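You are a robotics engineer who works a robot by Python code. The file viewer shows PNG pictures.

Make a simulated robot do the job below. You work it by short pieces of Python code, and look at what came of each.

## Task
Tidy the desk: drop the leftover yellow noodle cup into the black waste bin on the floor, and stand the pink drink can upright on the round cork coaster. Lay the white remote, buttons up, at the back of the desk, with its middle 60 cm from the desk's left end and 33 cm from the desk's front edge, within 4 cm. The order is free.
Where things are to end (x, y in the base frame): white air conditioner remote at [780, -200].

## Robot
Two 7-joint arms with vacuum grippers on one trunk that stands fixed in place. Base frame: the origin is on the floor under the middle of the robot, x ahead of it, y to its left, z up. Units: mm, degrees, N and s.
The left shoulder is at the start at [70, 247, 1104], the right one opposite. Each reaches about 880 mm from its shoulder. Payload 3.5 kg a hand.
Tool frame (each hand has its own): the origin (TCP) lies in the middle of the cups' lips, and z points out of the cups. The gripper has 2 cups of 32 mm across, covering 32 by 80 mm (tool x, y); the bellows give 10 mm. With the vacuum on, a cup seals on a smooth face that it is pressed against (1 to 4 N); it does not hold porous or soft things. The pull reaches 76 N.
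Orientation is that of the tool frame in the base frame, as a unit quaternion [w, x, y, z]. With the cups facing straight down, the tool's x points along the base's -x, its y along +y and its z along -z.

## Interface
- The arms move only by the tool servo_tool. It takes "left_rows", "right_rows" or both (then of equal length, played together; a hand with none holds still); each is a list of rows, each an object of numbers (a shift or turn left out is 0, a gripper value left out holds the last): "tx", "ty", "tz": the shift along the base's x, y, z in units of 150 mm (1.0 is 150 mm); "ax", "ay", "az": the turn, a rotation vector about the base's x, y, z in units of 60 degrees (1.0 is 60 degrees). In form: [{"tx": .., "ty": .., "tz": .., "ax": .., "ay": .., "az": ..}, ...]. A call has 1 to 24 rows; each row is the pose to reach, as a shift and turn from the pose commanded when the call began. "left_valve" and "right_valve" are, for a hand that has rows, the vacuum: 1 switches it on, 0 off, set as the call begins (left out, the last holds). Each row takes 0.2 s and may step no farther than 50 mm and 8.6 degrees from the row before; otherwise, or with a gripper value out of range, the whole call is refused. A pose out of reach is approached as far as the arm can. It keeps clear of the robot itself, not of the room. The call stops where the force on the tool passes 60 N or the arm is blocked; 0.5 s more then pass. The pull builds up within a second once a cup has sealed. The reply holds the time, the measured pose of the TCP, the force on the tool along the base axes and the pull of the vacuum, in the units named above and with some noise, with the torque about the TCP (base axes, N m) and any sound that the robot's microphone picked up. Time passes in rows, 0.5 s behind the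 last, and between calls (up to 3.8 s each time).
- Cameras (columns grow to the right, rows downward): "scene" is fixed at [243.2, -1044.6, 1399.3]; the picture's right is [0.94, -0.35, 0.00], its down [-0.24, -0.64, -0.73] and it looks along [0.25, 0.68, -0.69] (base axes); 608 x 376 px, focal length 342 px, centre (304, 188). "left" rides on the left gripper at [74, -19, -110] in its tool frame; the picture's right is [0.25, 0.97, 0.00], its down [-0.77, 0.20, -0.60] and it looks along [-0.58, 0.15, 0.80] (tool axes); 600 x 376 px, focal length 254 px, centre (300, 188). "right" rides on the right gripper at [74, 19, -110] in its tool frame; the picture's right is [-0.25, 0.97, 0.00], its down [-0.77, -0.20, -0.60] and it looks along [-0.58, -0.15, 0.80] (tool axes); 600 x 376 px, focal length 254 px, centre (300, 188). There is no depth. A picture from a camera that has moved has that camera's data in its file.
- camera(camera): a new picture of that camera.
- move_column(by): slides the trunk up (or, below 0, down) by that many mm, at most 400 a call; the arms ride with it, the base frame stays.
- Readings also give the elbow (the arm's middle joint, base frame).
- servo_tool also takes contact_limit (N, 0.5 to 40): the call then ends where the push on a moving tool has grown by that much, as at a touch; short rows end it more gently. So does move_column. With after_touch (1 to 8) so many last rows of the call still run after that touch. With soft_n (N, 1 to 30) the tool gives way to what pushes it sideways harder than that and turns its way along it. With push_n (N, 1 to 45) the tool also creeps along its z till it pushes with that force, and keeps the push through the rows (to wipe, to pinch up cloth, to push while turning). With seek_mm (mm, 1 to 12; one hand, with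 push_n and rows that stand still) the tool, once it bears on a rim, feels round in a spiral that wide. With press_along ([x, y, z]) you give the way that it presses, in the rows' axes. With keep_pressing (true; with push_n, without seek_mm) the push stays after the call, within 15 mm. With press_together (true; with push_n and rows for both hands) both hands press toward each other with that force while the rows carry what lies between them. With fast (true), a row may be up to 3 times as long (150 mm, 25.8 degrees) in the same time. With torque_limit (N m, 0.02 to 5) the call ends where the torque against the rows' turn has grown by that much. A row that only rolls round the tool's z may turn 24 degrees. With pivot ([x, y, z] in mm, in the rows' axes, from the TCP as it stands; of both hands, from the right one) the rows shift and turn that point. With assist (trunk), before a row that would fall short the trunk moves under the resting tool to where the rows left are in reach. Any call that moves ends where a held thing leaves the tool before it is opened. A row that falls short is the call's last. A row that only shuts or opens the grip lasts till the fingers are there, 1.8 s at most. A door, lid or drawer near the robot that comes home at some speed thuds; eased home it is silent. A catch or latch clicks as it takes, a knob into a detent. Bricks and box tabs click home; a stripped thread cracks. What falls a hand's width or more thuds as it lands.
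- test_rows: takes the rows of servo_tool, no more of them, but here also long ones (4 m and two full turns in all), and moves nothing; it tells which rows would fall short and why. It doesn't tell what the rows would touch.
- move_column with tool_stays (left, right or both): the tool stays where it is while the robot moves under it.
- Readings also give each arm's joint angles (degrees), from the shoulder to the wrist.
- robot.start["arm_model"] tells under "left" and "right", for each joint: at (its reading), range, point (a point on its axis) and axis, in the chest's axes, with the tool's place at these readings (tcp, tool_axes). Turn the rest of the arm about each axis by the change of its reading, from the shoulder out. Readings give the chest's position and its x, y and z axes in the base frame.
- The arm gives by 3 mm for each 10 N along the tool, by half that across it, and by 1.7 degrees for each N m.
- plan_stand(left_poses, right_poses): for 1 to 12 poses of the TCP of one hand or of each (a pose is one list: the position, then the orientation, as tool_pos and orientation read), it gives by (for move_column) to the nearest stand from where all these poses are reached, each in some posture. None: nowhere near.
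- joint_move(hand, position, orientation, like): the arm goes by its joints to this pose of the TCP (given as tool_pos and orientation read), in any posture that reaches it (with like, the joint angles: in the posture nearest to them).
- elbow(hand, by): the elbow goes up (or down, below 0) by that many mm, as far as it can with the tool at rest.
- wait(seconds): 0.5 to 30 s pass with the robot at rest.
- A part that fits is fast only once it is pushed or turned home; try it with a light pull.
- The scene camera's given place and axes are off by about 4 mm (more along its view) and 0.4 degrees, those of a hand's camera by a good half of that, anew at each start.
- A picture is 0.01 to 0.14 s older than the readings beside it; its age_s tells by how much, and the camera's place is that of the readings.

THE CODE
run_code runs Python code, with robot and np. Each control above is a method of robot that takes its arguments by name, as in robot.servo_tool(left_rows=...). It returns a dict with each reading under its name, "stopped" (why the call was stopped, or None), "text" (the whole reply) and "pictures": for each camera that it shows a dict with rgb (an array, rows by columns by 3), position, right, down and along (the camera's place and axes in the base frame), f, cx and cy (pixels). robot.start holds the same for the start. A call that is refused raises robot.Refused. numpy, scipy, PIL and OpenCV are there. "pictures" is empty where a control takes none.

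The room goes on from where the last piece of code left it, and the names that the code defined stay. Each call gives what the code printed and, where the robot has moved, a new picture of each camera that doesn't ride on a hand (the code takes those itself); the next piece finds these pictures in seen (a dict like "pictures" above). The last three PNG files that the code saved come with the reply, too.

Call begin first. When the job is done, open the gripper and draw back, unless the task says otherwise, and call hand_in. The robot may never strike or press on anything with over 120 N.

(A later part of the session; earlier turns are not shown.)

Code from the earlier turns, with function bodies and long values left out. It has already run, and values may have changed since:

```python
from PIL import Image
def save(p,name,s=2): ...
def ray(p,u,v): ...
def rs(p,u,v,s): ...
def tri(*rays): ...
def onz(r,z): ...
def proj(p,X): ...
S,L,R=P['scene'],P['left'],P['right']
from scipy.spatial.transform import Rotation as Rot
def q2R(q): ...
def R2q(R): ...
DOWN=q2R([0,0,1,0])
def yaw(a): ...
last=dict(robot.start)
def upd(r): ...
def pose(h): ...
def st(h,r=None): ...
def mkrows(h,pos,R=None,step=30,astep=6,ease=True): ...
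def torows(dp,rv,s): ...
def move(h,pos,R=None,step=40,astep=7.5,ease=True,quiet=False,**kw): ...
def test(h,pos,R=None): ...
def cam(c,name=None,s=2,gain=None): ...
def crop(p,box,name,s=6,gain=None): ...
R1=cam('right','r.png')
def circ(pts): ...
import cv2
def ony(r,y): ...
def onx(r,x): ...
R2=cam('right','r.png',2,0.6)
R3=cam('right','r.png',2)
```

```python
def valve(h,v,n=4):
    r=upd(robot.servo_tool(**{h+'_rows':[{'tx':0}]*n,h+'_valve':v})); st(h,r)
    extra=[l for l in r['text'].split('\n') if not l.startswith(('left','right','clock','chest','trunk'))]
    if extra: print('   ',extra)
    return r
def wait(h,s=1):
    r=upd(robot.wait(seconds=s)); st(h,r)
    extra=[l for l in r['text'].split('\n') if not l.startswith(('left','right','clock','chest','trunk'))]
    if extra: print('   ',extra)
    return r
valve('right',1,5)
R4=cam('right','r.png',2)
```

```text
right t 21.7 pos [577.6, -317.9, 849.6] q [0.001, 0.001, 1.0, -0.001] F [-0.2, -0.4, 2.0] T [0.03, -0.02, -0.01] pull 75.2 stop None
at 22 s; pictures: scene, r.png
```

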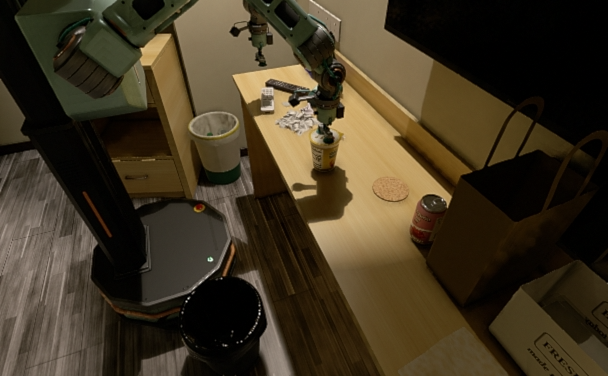

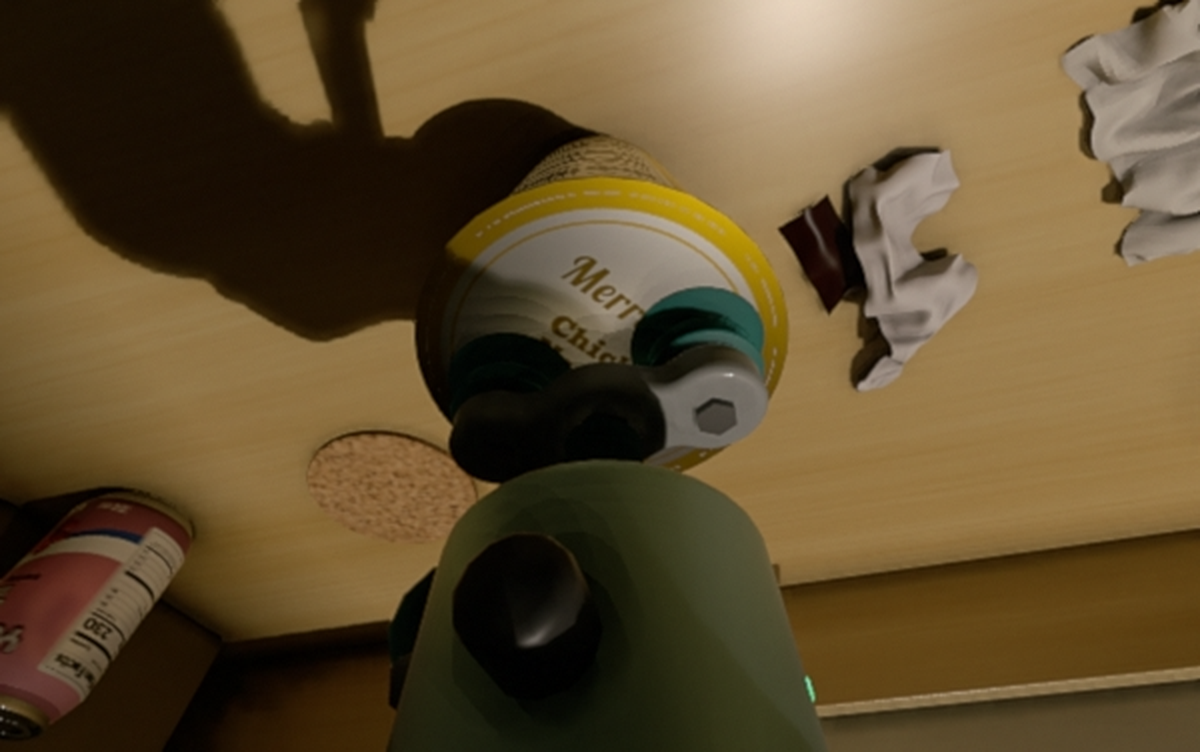

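```python
move('right',[577.6,-318,920],DOWN,step=12)
wait('right',1)
R4=cam('right','r.png',2)
```

```text
right t 23.8 pos [579.1, -318.3, 919.1] q [0.0, 0.001, 1.0, 0.0] F [0.0, 1.3, -2.0] T [-0.01, 0.0, 0.0] pull 75.7 stop None
    ["right joints allow a turn about the tool's z of: [210.0, -200.0]"]
right t 24.8 pos [579.1, -318.2, 918.8] q [0.0, 0.001, 1.0, 0.0] F [-0.4, -0.6, -1.8] T [-0.02, 0.03, 0.02] pull 75.6 stop None
at 25 s; pictures: scene, r.png
```

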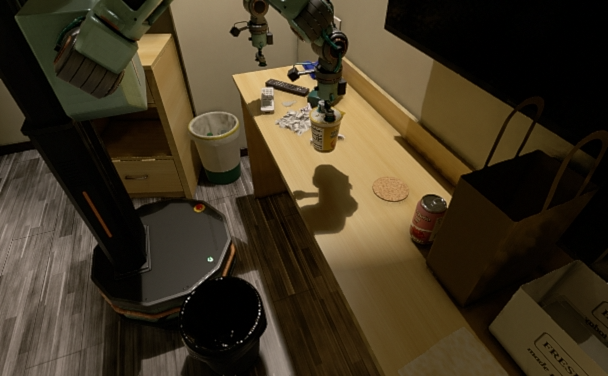

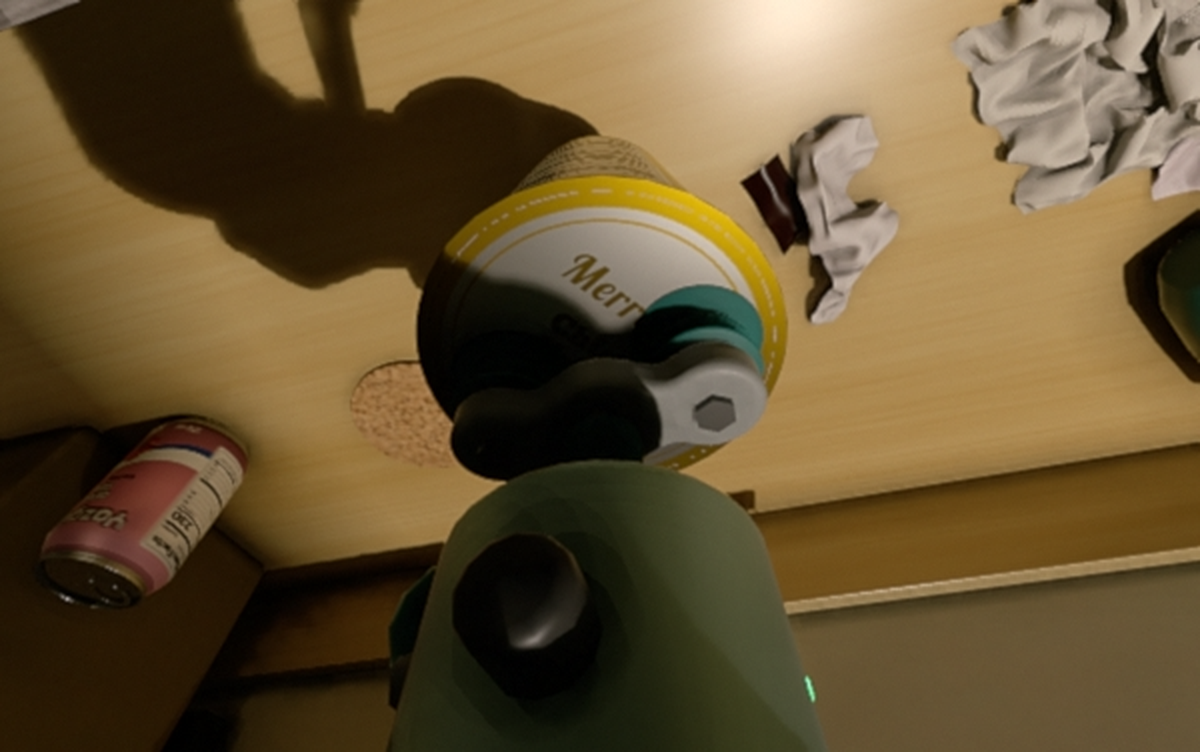

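```python
move('right',[320,-430,920],DOWN,step=25)
move('right',[230,-440,740],DOWN,step=25)
move('right',[180,-420,520],DOWN,step=25)
print(last['right_joint angles'],last['right_elbow'],last['chest position'],last['left_tool_pos'])
R5=cam('right','r.png',2,0.6)
```

```text
right t 28.7 pos [320.0, -429.7, 920.9] q [-0.003, -0.004, 1.0, 0.002] F [-0.2, 0.2, -1.2] T [0.0, 0.01, 0.02] pull 75.6 stop None
    ["right joints allow a turn about the tool's z of: [200.0, -130.0]"]
right t 31.6 pos [229.1, -439.1, 740.4] q [0.003, 0.001, 1.0, 0.001] F [0.2, 0.1, -1.1] T [0.01, -0.02, -0.02] pull 75.5 stop None
    ["right joints allow a turn about the tool's z of: [220.0, -120.0]"]
right t 34.9 pos [179.7, -419.1, 518.0] q [-0.001, 0.0, 1.0, -0.004] F [0.4, 0.3, -1.6] T [-0.02, 0.0, -0.01] pull 75.3 stop None
    ["right joints allow a turn about the tool's z of: [240.0, -170.0]"]
[73.6, 30.0, -11.5, 110.1, -22.8, 33.1, -38.8] [352.3, -430.1, 986.4] [0.2, 0.2, 1102.9] [519.5, 131.0, 899.9]
at 35 s; pictures: scene, r.png
```

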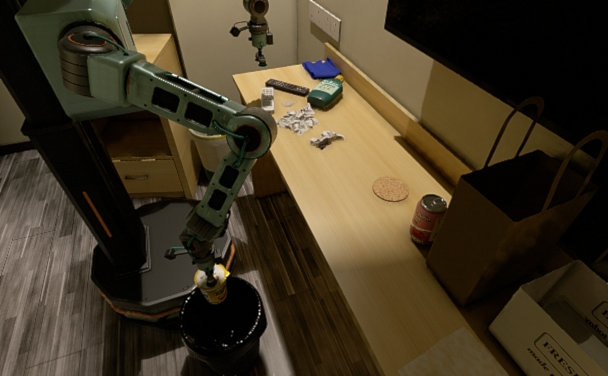

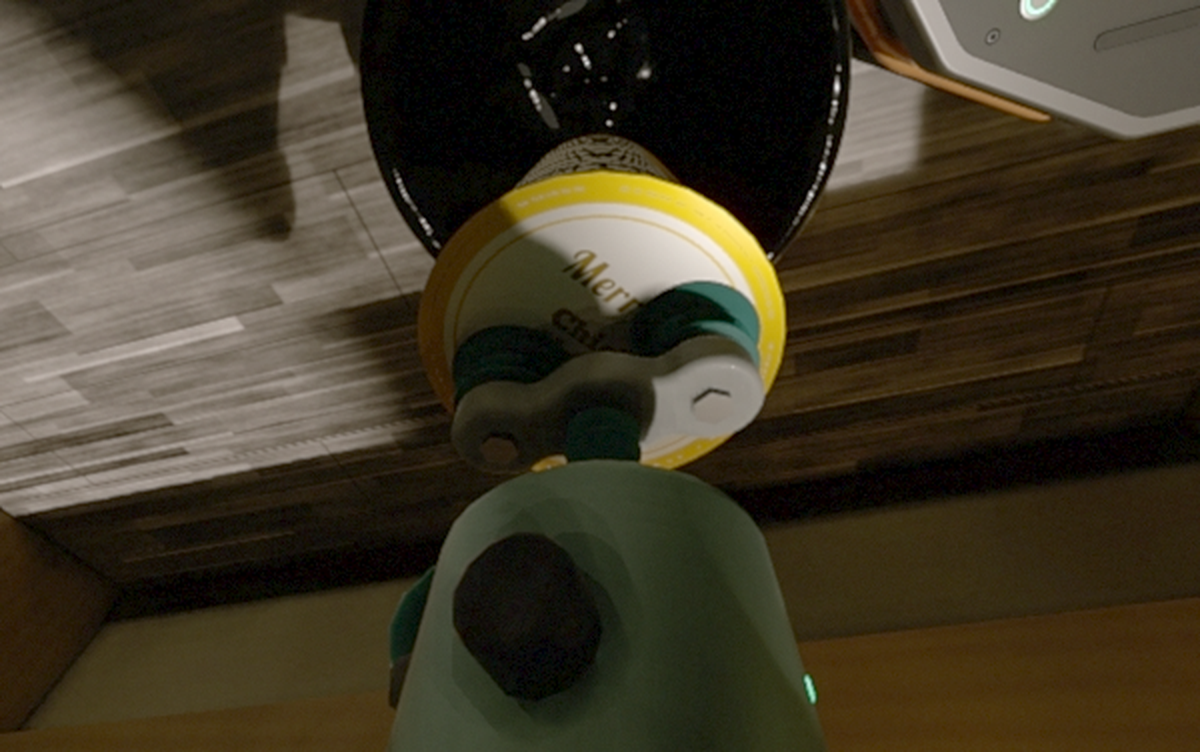

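```python
for z in (280,290,300):
    print(z,circ([onz(rs(R5,u,v,2),z) for u,v in [(366,40),(396,175),(425,226),(800,222),(828,150),(838,70),(840,15)]])[:2])
move('right',[185,-417,420],DOWN,step=25)
move('right',[185,-417,330],DOWN,step=10,ease=False,contact_limit=6)
print(last['right_joint angles'],last['right_elbow'],last['chest position'],last['left_tool_pos'])
R5=cam('right','r.png',2,0.6)
```

```text
280 (array([ 175., -416.]), np.float64(142.7))
290 (array([ 173.1, -415.5]), np.float64(138.6))
300 (array([ 171.1, -415. ]), np.float64(134.4))
right t 36.7 pos [185.4, -418.5, 421.9] q [0.001, -0.001, 1.0, 0.0] F [-0.7, -0.3, -0.4] T [0.01, 0.01, -0.01] pull 75.1 stop None
    ["right joints allow a turn about the tool's z of: [250.0, -190.0]"]
right t 40.9 pos [184.6, -418.2, 328.4] q [0.001, -0.001, 1.0, 0.0] F [0.6, -0.8, -1.4] T [-0.04, -0.01, 0.03] pull 75.5 stop None
    ["right joints allow a turn about the tool's z of: [290.0, -200.0]"]
[42.5, 22.5, 3.0, 63.0, -15.1, 17.2, -22.3] [271.3, -380.7, 840.1] [0.1, 0.0, 1102.9] [519.4, 130.8, 900.0]
at 41 s; pictures: scene, r.png
```

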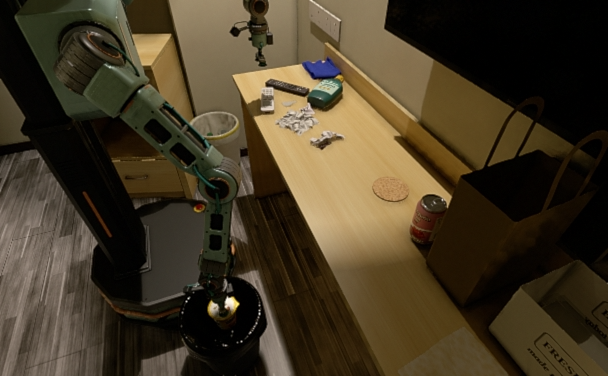

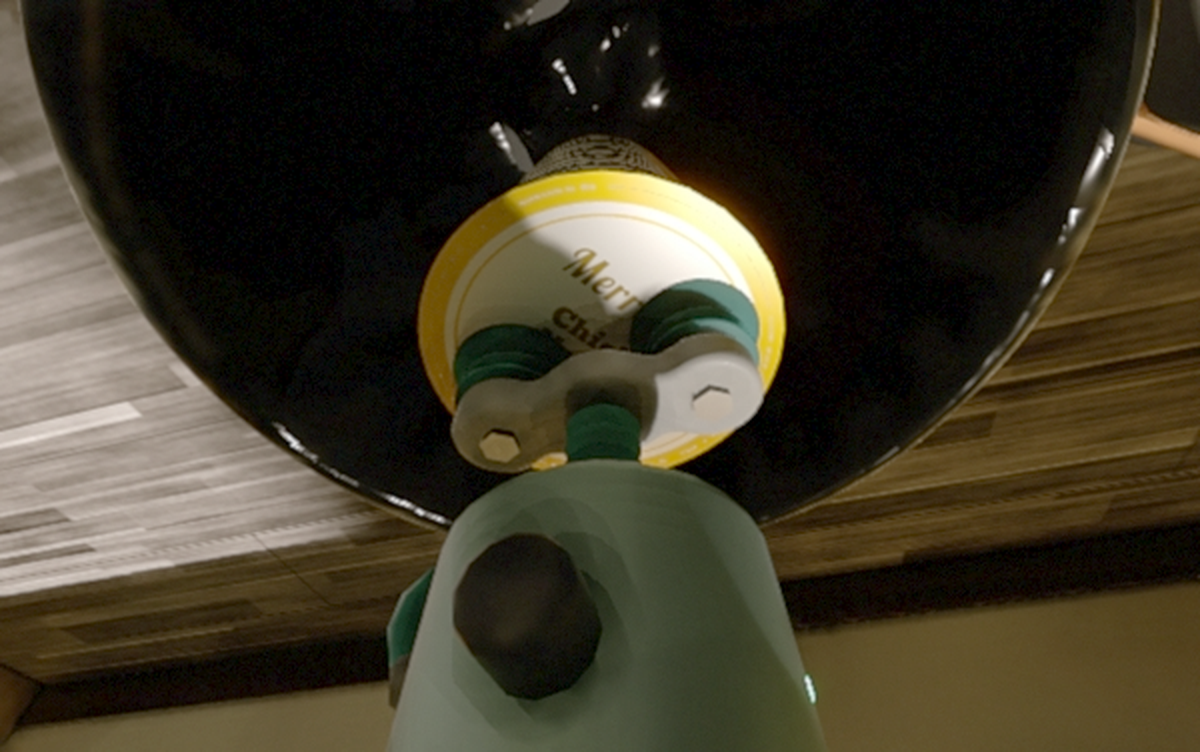

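```python
move('right',[190,-417,328],DOWN)
r=upd(robot.move_column(by=-150,tool_stays='left',contact_limit=6)); print(r['text'])
R5=cam('right','r.png',2,0.6)
```

```text
right t 41.5 pos [190.4, -415.4, 328.4] q [-0.003, 0.0, 1.0, 0.002] F [-0.4, 0.1, -1.1] T [0.02, -0.01, -0.02] pull 75.1 stop None
    ["right joints allow a turn about the tool's z of: [290.0, -200.0]"]
clock: 51.4
left_tool_pos: [519.4, 130.9, 900.0]
left_orientation: [0.0, 0.0, 1.0, 0.0]
left_contact_force: [0.8, 0.2, -0.2]
left_torque: [-0.03, -0.05, 0.0]
left_pull: 0.2
left_joint angles: [140.9, 14.1, 49.5, 97.9, 58.7, -45.1, -11.5]
left_elbow: [308.3, 309.0, 1218.8]
right_tool_pos: [190.6, -416.3, 177.4]
right_orientation: [-0.003, 0.0, 1.0, 0.002]
right_contact_force: [0.0, 0.0, -0.7]
right_torque: [0.02, 0.03, 0.0]
right_pull: 75.4
right_joint angles: [42.4, 22.2, 3.2, 61.7, -14.6, 15.6, -21.8]
right_elbow: [273.2, -381.1, 692.0]
trunk travel left (down, up): [-449.0, 391.0]
chest position: [-0.2, -0.0, 955.9]
chest axes: [[1.0, 0.0, -0.0001], [0.0, 1.0, -0.0002], [0.0001, 0.0002, 1.0]]
at 51 s; pictures: scene, r.png
```

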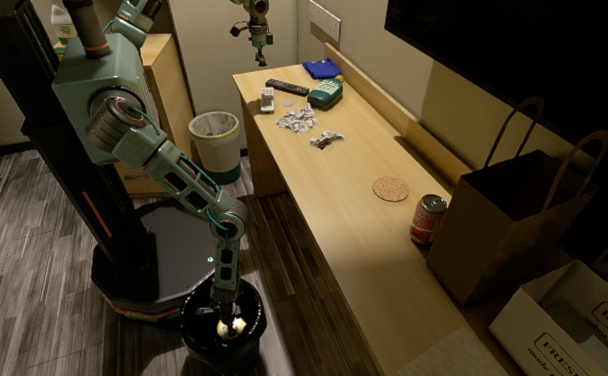

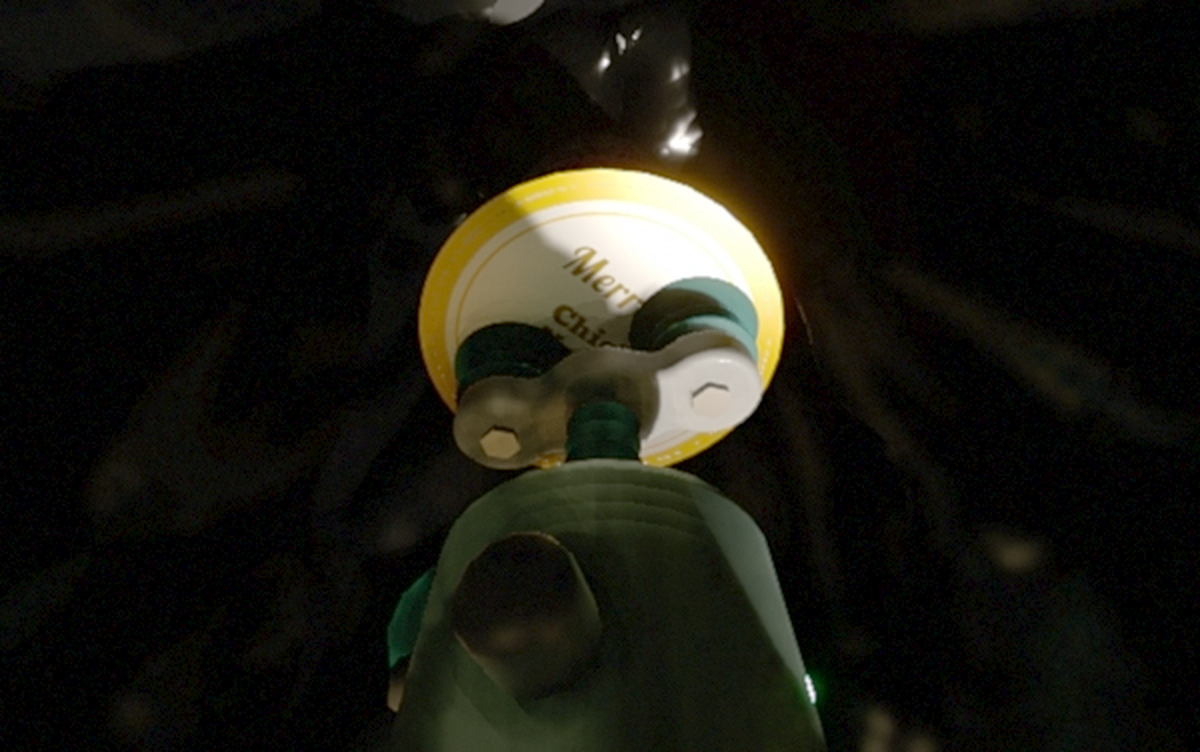

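```python
move('right',[190,-416.5,140],DOWN,step=4,ease=False,contact_limit=4)
valve('right',0,6)
R5=cam('right','a.png',2,0.6)
p,_=pose('right')
move('right',[190,-416.5,260],DOWN,step=20)
move('right',[190,-416.5,420],DOWN,step=30)
print(last['right_joint angles'],last['right_elbow'])
R5=cam('right','r.png',2,0.6)
```

```text
right t 53.8 pos [189.1, -416.0, 142.0] q [0.0, 0.0, 1.0, 0.001] F [-0.2, -0.4, -1.4] T [0.0, -0.01, 0.01] pull 75.7 stop None
    ["right joints allow a turn about the tool's z of: [300.0, -320.0]"]
right t 55.7 pos [189.4, -415.6, 141.8] q [0.0, 0.0, 1.0, 0.001] F [-0.5, 0.2, 0.3] T [-0.01, 0.01, -0.02] pull 0.2 stop None
right t 57.9 pos [189.7, -416.9, 258.9] q [0.001, 0.001, 1.0, 0.001] F [0.2, -1.3, 0.8] T [-0.03, -0.01, -0.04] pull 0.1 stop None
    ["right joints allow a turn about the tool's z of: [250.0, -180.0]"]
right t 60.1 pos [190.7, -417.5, 420.3] q [0.001, 0.001, 1.0, 0.001] F [0.5, -0.5, 0.9] T [0.01, -0.02, 0.03] pull 0.1 stop None
    ["right joints allow a turn about the tool's z of: [230.0, -150.0]"]
[83.3, 30.7, -17.0, 119.5, -24.7, 33.1, -42.7] [367.5, -436.9, 889.1]
at 60 s; pictures: scene, a.png, r.png
```

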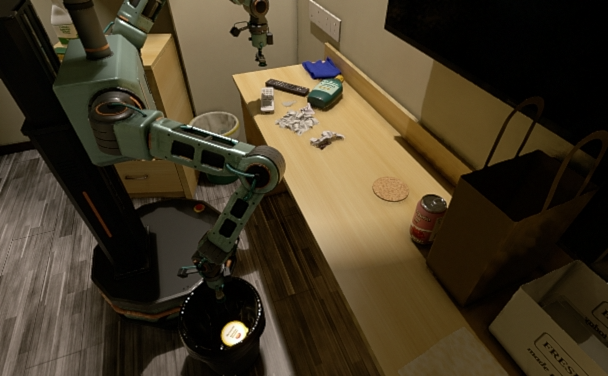

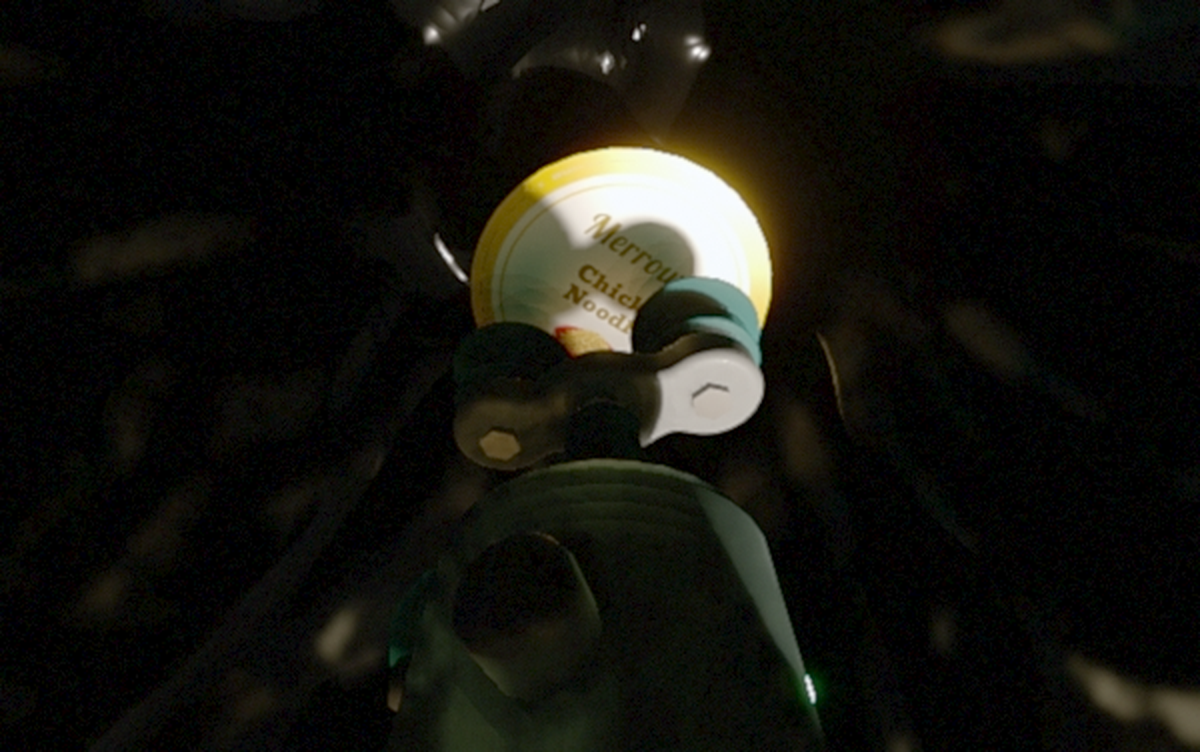

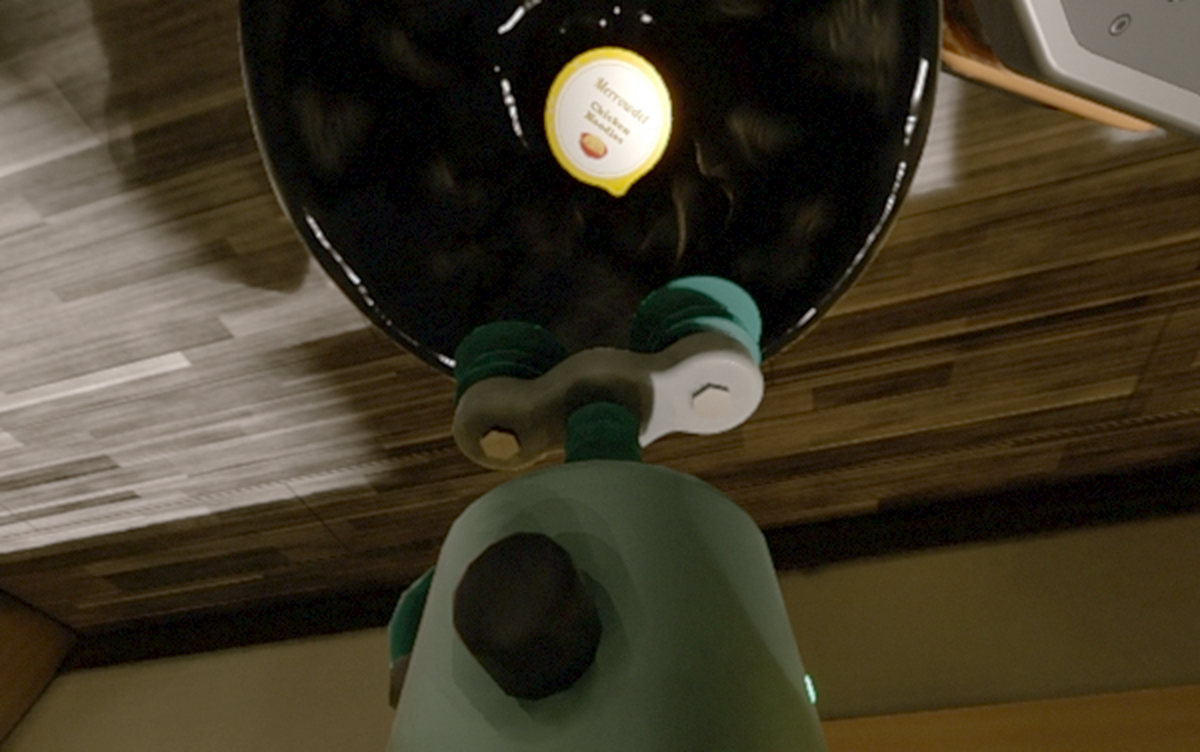

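```python
r=upd(robot.move_column(by=150,tool_stays='left')); st('right'); st('left')
move('right',[230,-445,740],DOWN)
move('right',[330,-460,960],DOWN)
move('right',[560,-540,980],DOWN)
R6=cam('right','r.png',2,0.7)
test('right',[694,-630,880],DOWN)
test('right',[673,-641,880],yaw(-57))
for nm,pos,R_ in [('top',[694,-630,863],DOWN),('top2',[673,-641,863],yaw(-57)),('coaster',[708,-458,870],DOWN)]:
    print(nm,robot.plan_stand(right_poses=[list(map(float,pos))+R2q(R_)])['text'])
```

```text
right t 63.0 pos [190.0, -418.3, 570.8] q [0.001, 0.001, 1.0, 0.001] F [0.1, 0.3, 0.3] T [0.01, -0.01, -0.01] pull 0.1 stop None
left t 63.0 pos [519.2, 129.9, 899.1] q [0.0, 0.0, 1.0, 0.0] F [1.0, 0.5, -0.1] T [-0.02, 0.0, -0.01] pull 0.0 stop None
right t 64.9 pos [230.8, -443.8, 740.3] q [0.001, 0.0, 1.0, -0.002] F [0.1, -0.1, 0.3] T [0.02, -0.02, -0.02] pull 0.1 stop None
    ["right joints allow a turn about the tool's z of: [220.0, -120.0]"]
right t 67.4 pos [330.1, -459.8, 959.9] q [-0.003, 0.0, 1.0, 0.001] F [0.7, 0.4, -0.2] T [0.02, 0.04, 0.01] pull 0.0 stop None
    ["right joints allow a turn about the tool's z of: [210.0, -130.0]"]
right t 69.9 pos [559.7, -539.2, 978.9] q [0.001, 0.001, 1.0, 0.0] F [0.2, 0.4, 0.7] T [0.04, -0.03, 0.02] pull 0.0 stop None
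    ["right joints allow a turn about the tool's z of: [250.0, -190.0]"]
right hand would fall short: row 4 (row 4: the arm is stretched; short by 45.0 mm and 0.0 degrees; no clear posture reaches the last pose from here; it does with the tool turned by [-21.0, -21.0, 0.0] degrees about the base axes; with assist the robot looks for a place from which the rows are in reach)
right hand would fall short: row 4 (row 4: the arm is stretched; short by 32.0 mm and 10.0 degrees; no clear posture reaches the last pose from here; it does with the tool turned by [-6.0, -29.0, 0.0] degrees about the base axes; with assist the robot looks for a place from which the rows are in reach)
top by: None
top2 by: None
coaster by: None
at 70 s; pictures: scene, r.png
```

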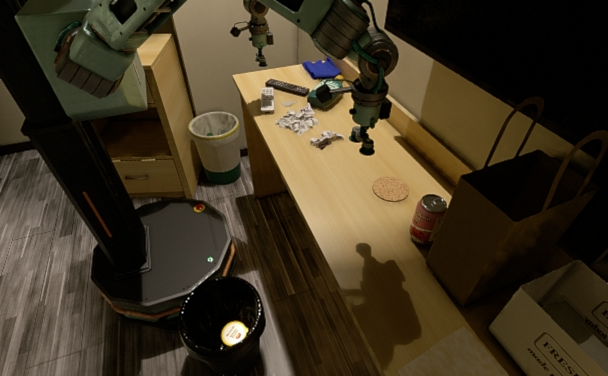

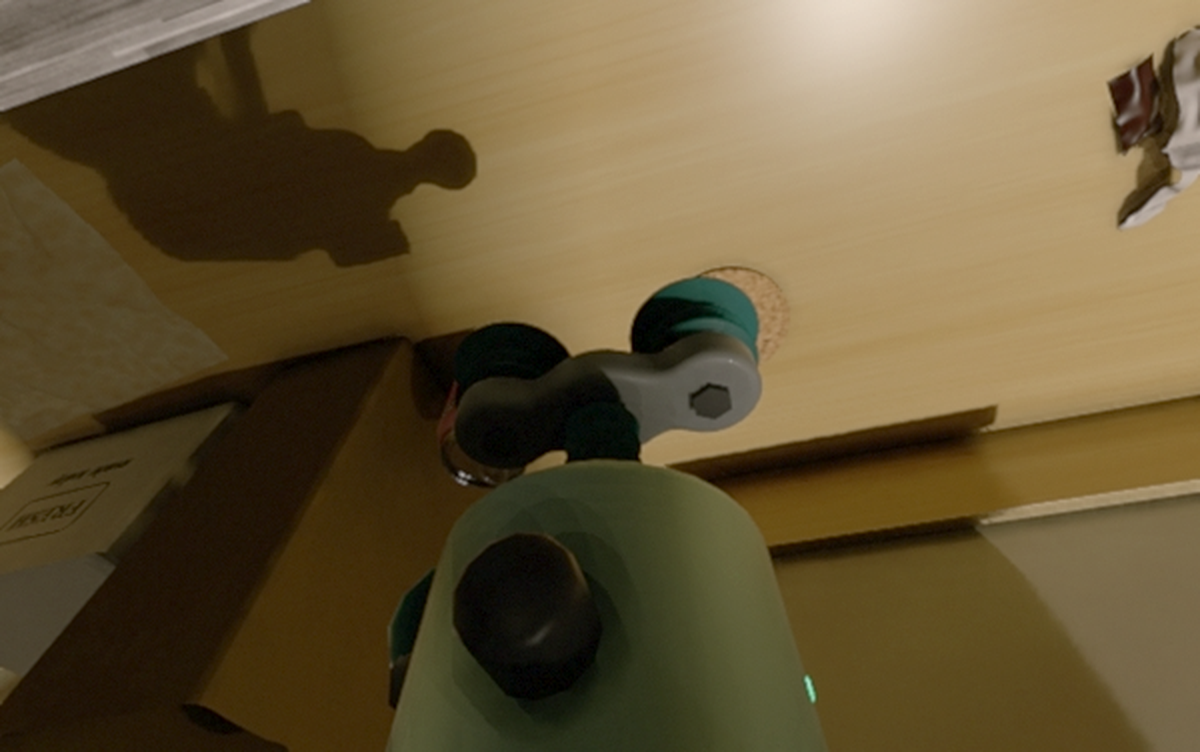

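```python
def side(az,ydown=True,pitch=0):
    a=np.radians(az);p=np.radians(pitch)
    z=np.array([np.cos(a)*np.cos(p),np.sin(a)*np.cos(p),-np.sin(p)])
    up=np.array([np.cos(a)*np.sin(p),np.sin(a)*np.sin(p),np.cos(p)])
    y=-up if ydown else up
    return Rot.from_matrix(np.c_[np.cross(y,z),y,z])
for yd in (True,False):
    R_=side(-30,yd)
    print(yd,np.linalg.norm((R_*DOWN.inv()).as_rotvec(degrees=True)))
    test('right',[590,-594,920],R_)
    print(robot.plan_stand(right_poses=[[665.,-637.,806.]+R2q(R_),[600.,-600.,806.]+R2q(R_),[679.,-466.,812.]+R2q(R_),[600.,-420.,812.]+R2q(R_)])['text'])
def draw_cyl(p,c,r,zs,name,box=None,s=6,gain=0.6):
    a=255*(np.asarray(p['rgb']).astype(float)/255)**gain
    im=cv2.resize(a.astype(np.uint8),None,fx=s,fy=s,interpolation=cv2.INTER_CUBIC)
    allp=[]
    for z,rr in zs:
        pts=np.array([(proj(p,[c[0]+rr*np.cos(t),c[1]+rr*np.sin(t),z])+.5)*s-.5 for t in np.linspace(0,2*np.pi,48)])
        allp.append(pts)
        for q in pts: cv2.circle(im,tuple(int(round(k)) for k in q),1,(0,255,0),-1)
    allp=np.vstack(allp);lo=np.maximum(allp.min(0)-80,0).astype(int);hi=(allp.max(0)+80).astype(int)
    Image.fromarray(im[lo[1]:hi[1],lo[0]:hi[0]]).save(name)
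prof=[(750,25),(760,33),(848,33),(865,27)]
draw_cyl(R4,(694,-654),33,prof,'a.png')
draw_cyl(S,(694,-654),33,prof,'b.png',s=12)
draw_cyl(R1,(694,-654),33,prof,'c.png',s=8)
```

```text
True 104.47751218592995
every row is in reach
by: -100.0
False 138.59037789072914
every row is in reach
by: -100.0
at 70 s; pictures: scene, a.png, b.png, c.png
```

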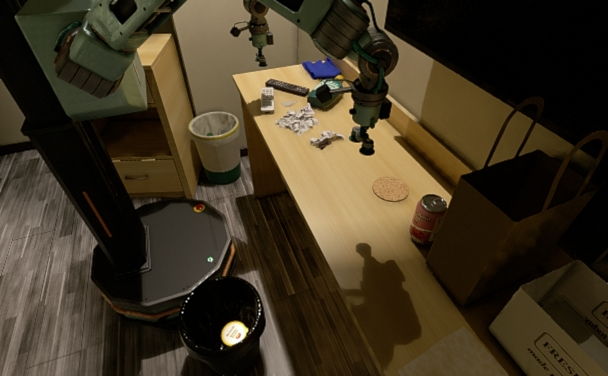

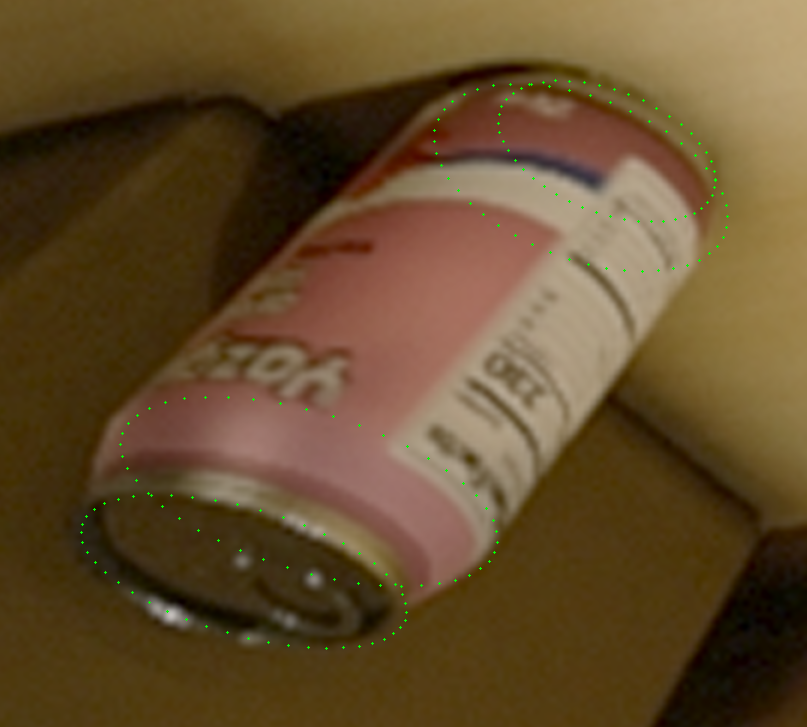

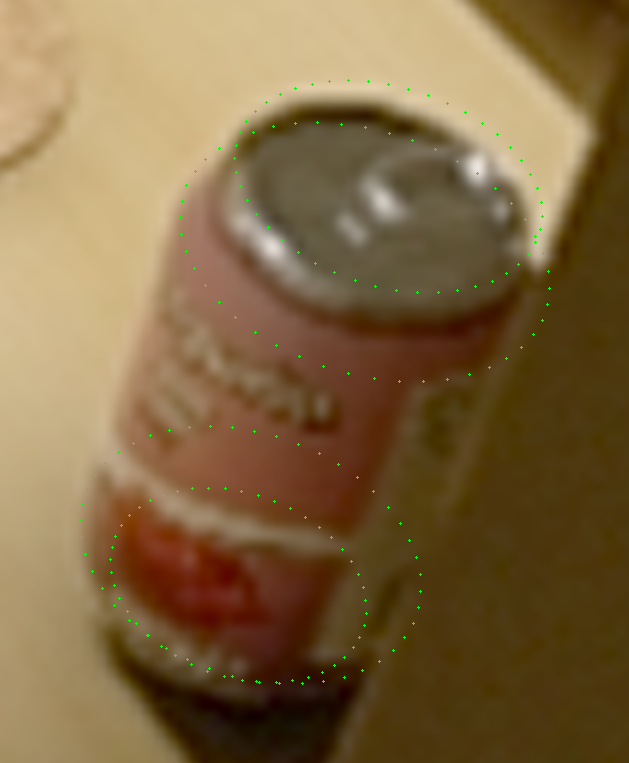

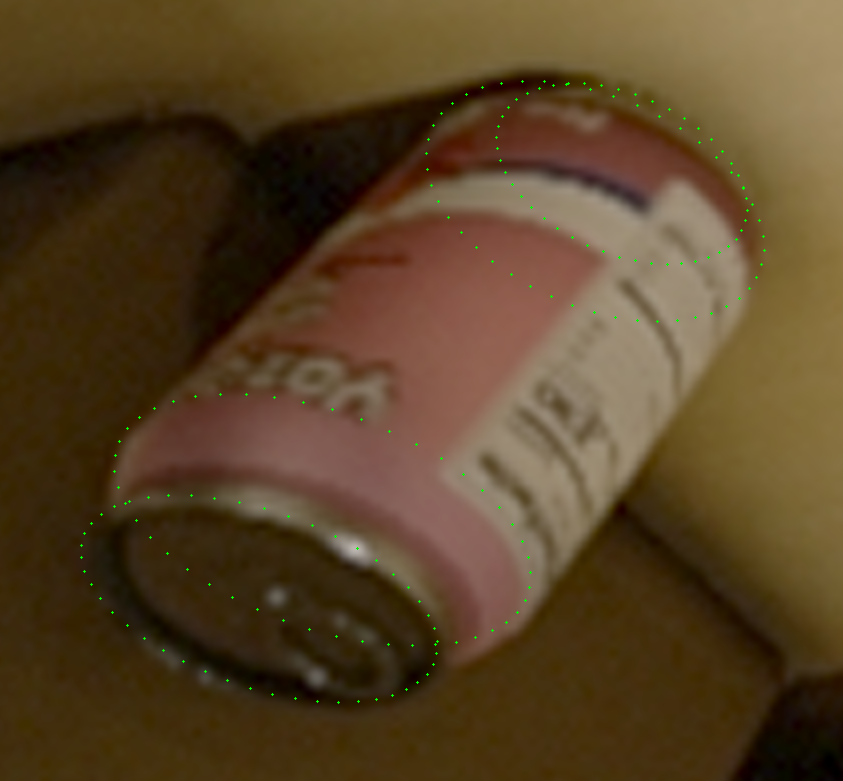

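```python
RS=side(-30,True)
move('right',[575,-585,930],RS,step=30,astep=6)
print(last['right_joint angles'],last['right_elbow'],last['chest position'])
test('right',[600,-600,806],RS)
test('right',[665,-638,806],RS)
R7=cam('right','r.png',2,0.7)
S2=cam('scene'); crop(S2,(250,0,520,280),'a.png',4,0.7)
```

```text
right t 75.7 pos [574.5, -585.9, 930.2] q [-0.35, 0.354, -0.613, 0.614] F [-0.2, -0.4, 0.6] T [-0.01, 0.0, 0.05] pull 0.0 stop None
    ["right joints allow a turn about the tool's z of: [360.0, -270.0]"]
[109.0, 10.6, -23.7, 105.8, 55.2, 75.8, -16.5] [408.9, -323.9, 1191.8] [0.6, -1.4, 1104.2]
every row is in reach
every row is in reach
at 76 s; pictures: scene, r.png, a.png
```

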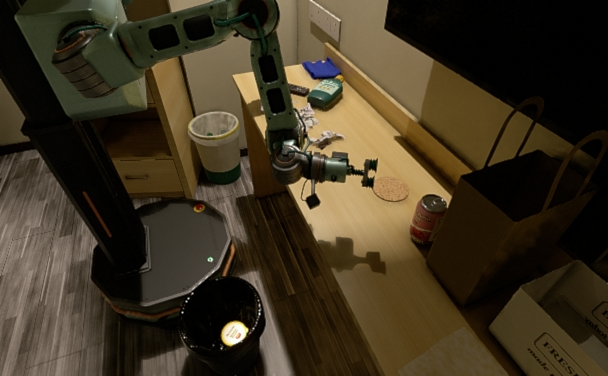

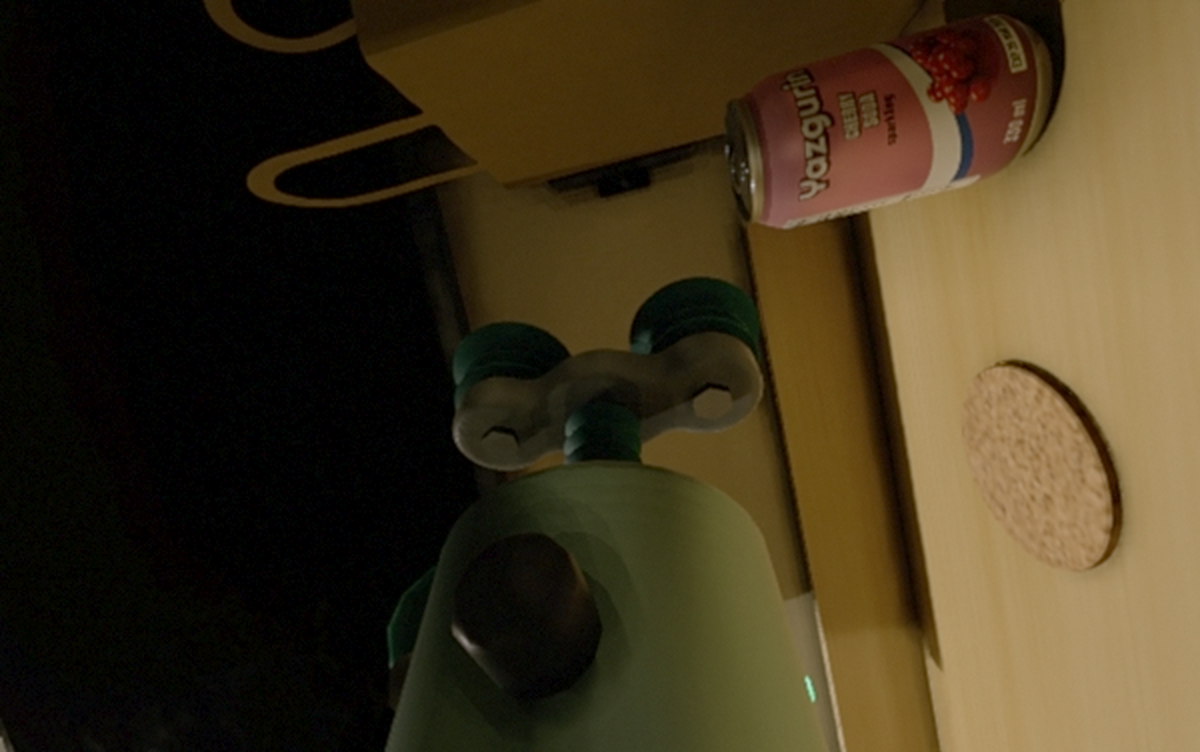

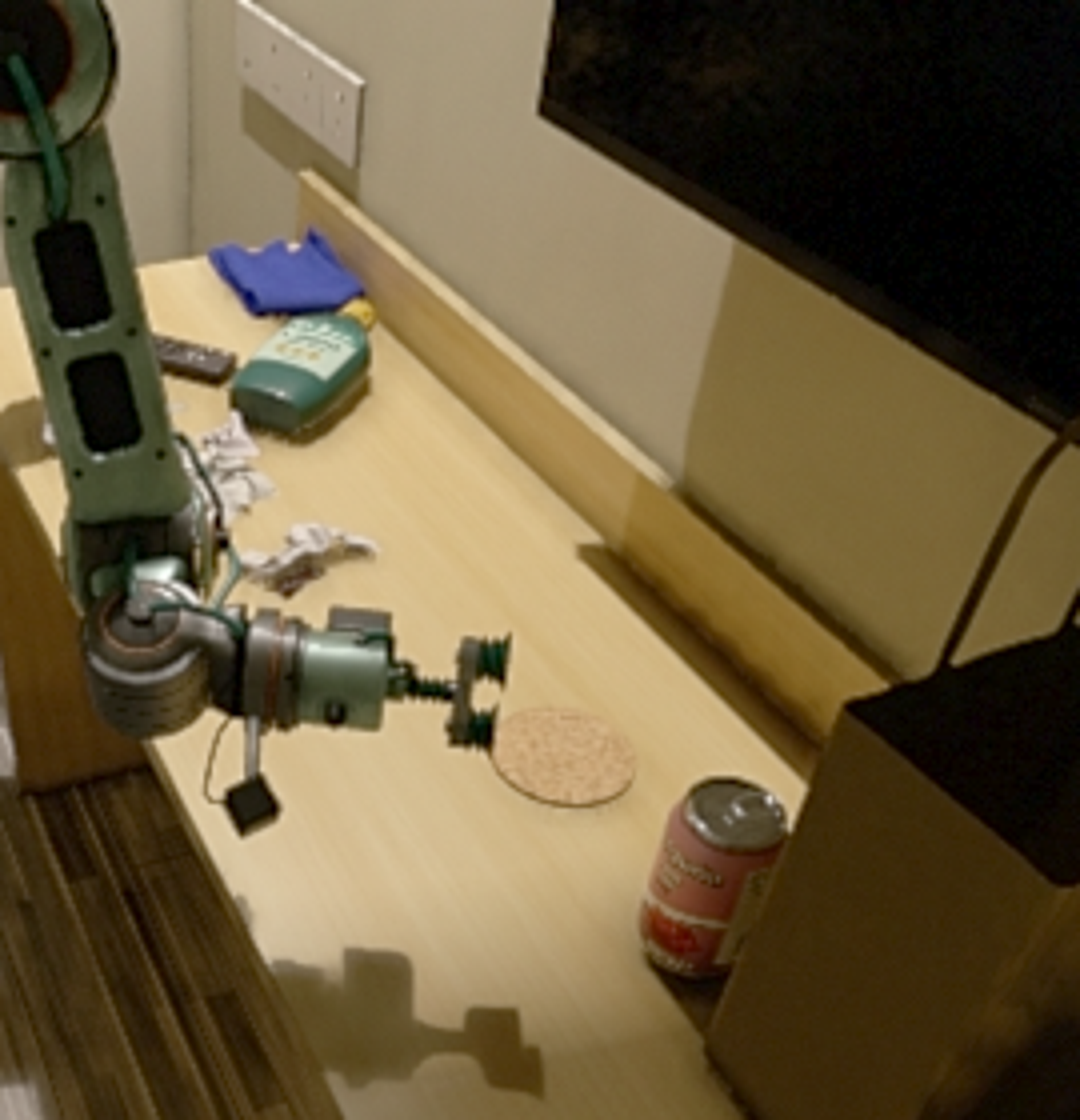

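```python
AM=robot.start['arm_model']
def fk(h,q,chest=None):
    m=AM[h]; chest=np.array(last['chest position'] if chest is None else chest,float)
    Rm=np.eye(3);t=np.zeros(3);pts=[];axs=[]
    for i in range(7):
        p=np.array(m['point'][i]);a=np.array(m['axis'][i]);a=a/np.linalg.norm(a)
        pts.append(Rm@p+t+chest);axs.append(Rm@a)
        Ri=Rot.from_rotvec(a*np.radians(q[i]-m['at'][i])).as_matrix()
        t=t+Rm@(p-Ri@p);Rm=Rm@Ri
    return np.array(pts),np.array(axs),Rm@np.array(m['tcp'])+t+chest,Rm@np.array(m['tool_axes']).T
pts,axs,tcp,TA=fk('right',last['right_joint angles'])
print(pts.round(0),axs.round(2),tcp.round(1),TA.round(2))
def overlay(p,pts,name,box,s=8,gain=0.6):
    a=255*(np.asarray(p['rgb']).astype(float)/255)**gain
    im=cv2.resize(a.astype(np.uint8),None,fx=s,fy=s,interpolation=cv2.INTER_CUBIC)
    for X in pts:
        q=(proj(p,X)+.5)*s-.5
        cv2.circle(im,tuple(int(round(k)) for k in q),2,(0,255,0),-1)
    Image.fromarray(im[box[1]*s:box[3]*s,box[0]*s:box[2]*s]).save(name)
def ring(c,a,r,n=36):
    a=np.array(a,float);u=np.cross(a,[0.3,0.5,0.8]);u/=np.linalg.norm(u);v=np.cross(a,u)
    return [np.array(c)+r*(np.cos(t)*u+np.sin(t)*v) for t in np.linspace(0,2*np.pi,n,endpoint=False)]
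overlay(S2,ring(pts[5]+axs[5]*35,axs[5],35)+ring(pts[5]-axs[5]*35,axs[5],35)+[pts[5],tcp],'a.png',(255,110,390,220))
prof=[(750,25),(760,33),(848,33),(865,27)]
draw_cyl(R7,(692,-654),33,prof,'b.png',s=5)
print('coaster',circ([onz(rs(R7,u,v,2),754.5) for u,v in [(1000,364),(963,420),(975,480),(1020,540),(1078,570),(1113,520),(1098,450),(1050,385)]]))
```

```text
[[  70. -175. 1104.]
 [  70. -248. 1104.]
 [ 170. -268. 1139.]
 [ 410. -326. 1191.]
 [ 431. -419.  952.]
 [ 411. -491.  931.]
 [ 458. -519.  930.]] [[ 0.   -1.    0.  ]
 [ 0.33 -0.   -0.95]
 [ 0.93 -0.18  0.32]
 [ 0.29  0.9  -0.33]
 [-0.96  0.28 -0.07]
 [-0.14 -0.24  0.96]
 [ 0.86 -0.5  -0.  ]] [ 574.9 -587.1  930. ] [[-0.5  -0.    0.86]
 [-0.86 -0.   -0.5 ]
 [ 0.01 -1.   -0.  ]]
coaster (array([ 708.5, -483.7]), np.float64(49.8), array([-0.7, -0.1,  1.9, -2.4,  0.4,  0.6,  0.5, -0.3]))
at 76 s; pictures: a.png, b.png
```

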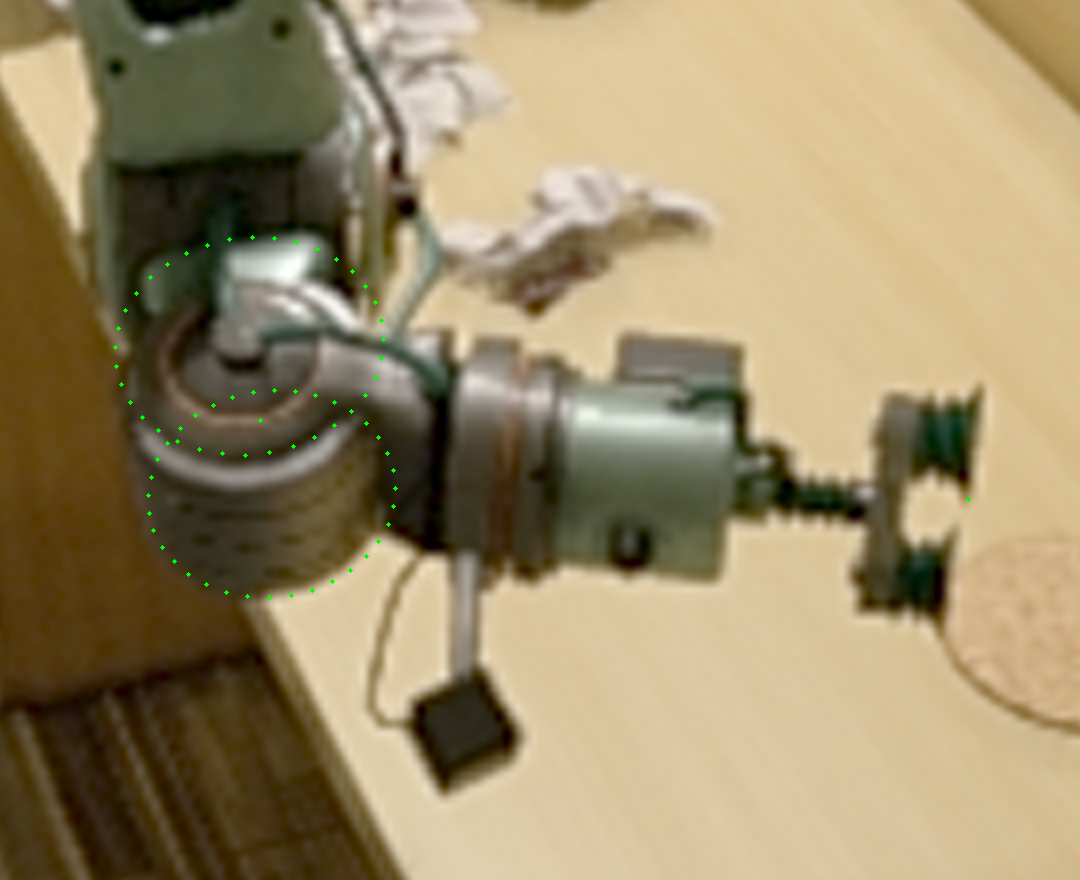

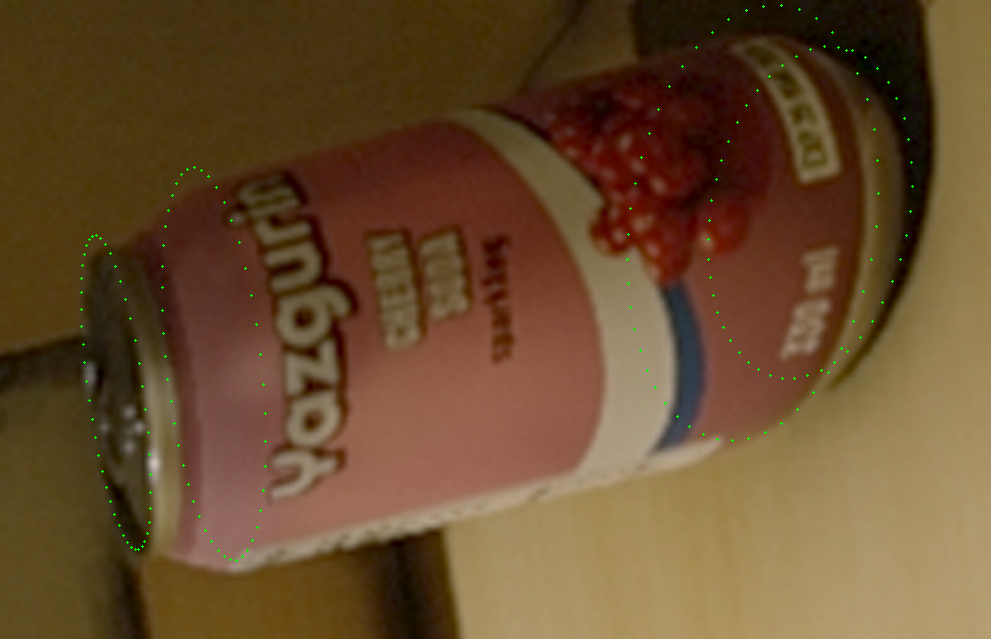

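```python
move('right',[605,-601.5,850],RS,step=20)
move('right',[610.5,-604.5,807],RS,step=5,ease=False,contact_limit=5)
print(last['right_joint angles'],last['right_elbow'],last['chest position'])
pts,axs,tcp,TA=fk('right',last['right_joint angles']);print(pts[3:].round(0),axs[3:].round(2))
R8=cam('right','r.png',2,0.7)
draw_cyl(R8,(691,-651),33,prof,'b.png',s=4)
```

```text
right t 77.5 pos [606.2, -601.5, 849.9] q [0.357, -0.353, 0.613, -0.611] F [-0.1, -0.3, -0.3] T [-0.03, 0.04, 0.01] pull 0.1 stop None
    ["right joints allow a turn about the tool's z of: [350.0, -260.0]"]
right t 79.8 pos [609.4, -603.5, 807.5] q [-0.354, 0.357, -0.61, 0.612] F [0.6, -0.5, 0.1] T [0.0, 0.02, -0.02] pull 0.1 stop None
    ["right joints allow a turn about the tool's z of: [350.0, -260.0]"]
[89.2, 14.0, -19.0, 81.8, 50.9, 70.5, -21.1] [412.7, -342.5, 1069.9] [0.6, -1.0, 1104.2]
[[ 414. -344. 1070.]
 [ 457. -439.  834.]
 [ 445. -511.  808.]
 [ 493. -538.  808.]] [[ 0.22  0.92 -0.33]
 [-0.97  0.19 -0.12]
 [-0.18 -0.31  0.93]
 [ 0.87 -0.49  0.  ]]
at 80 s; pictures: scene, r.png, b.png
```

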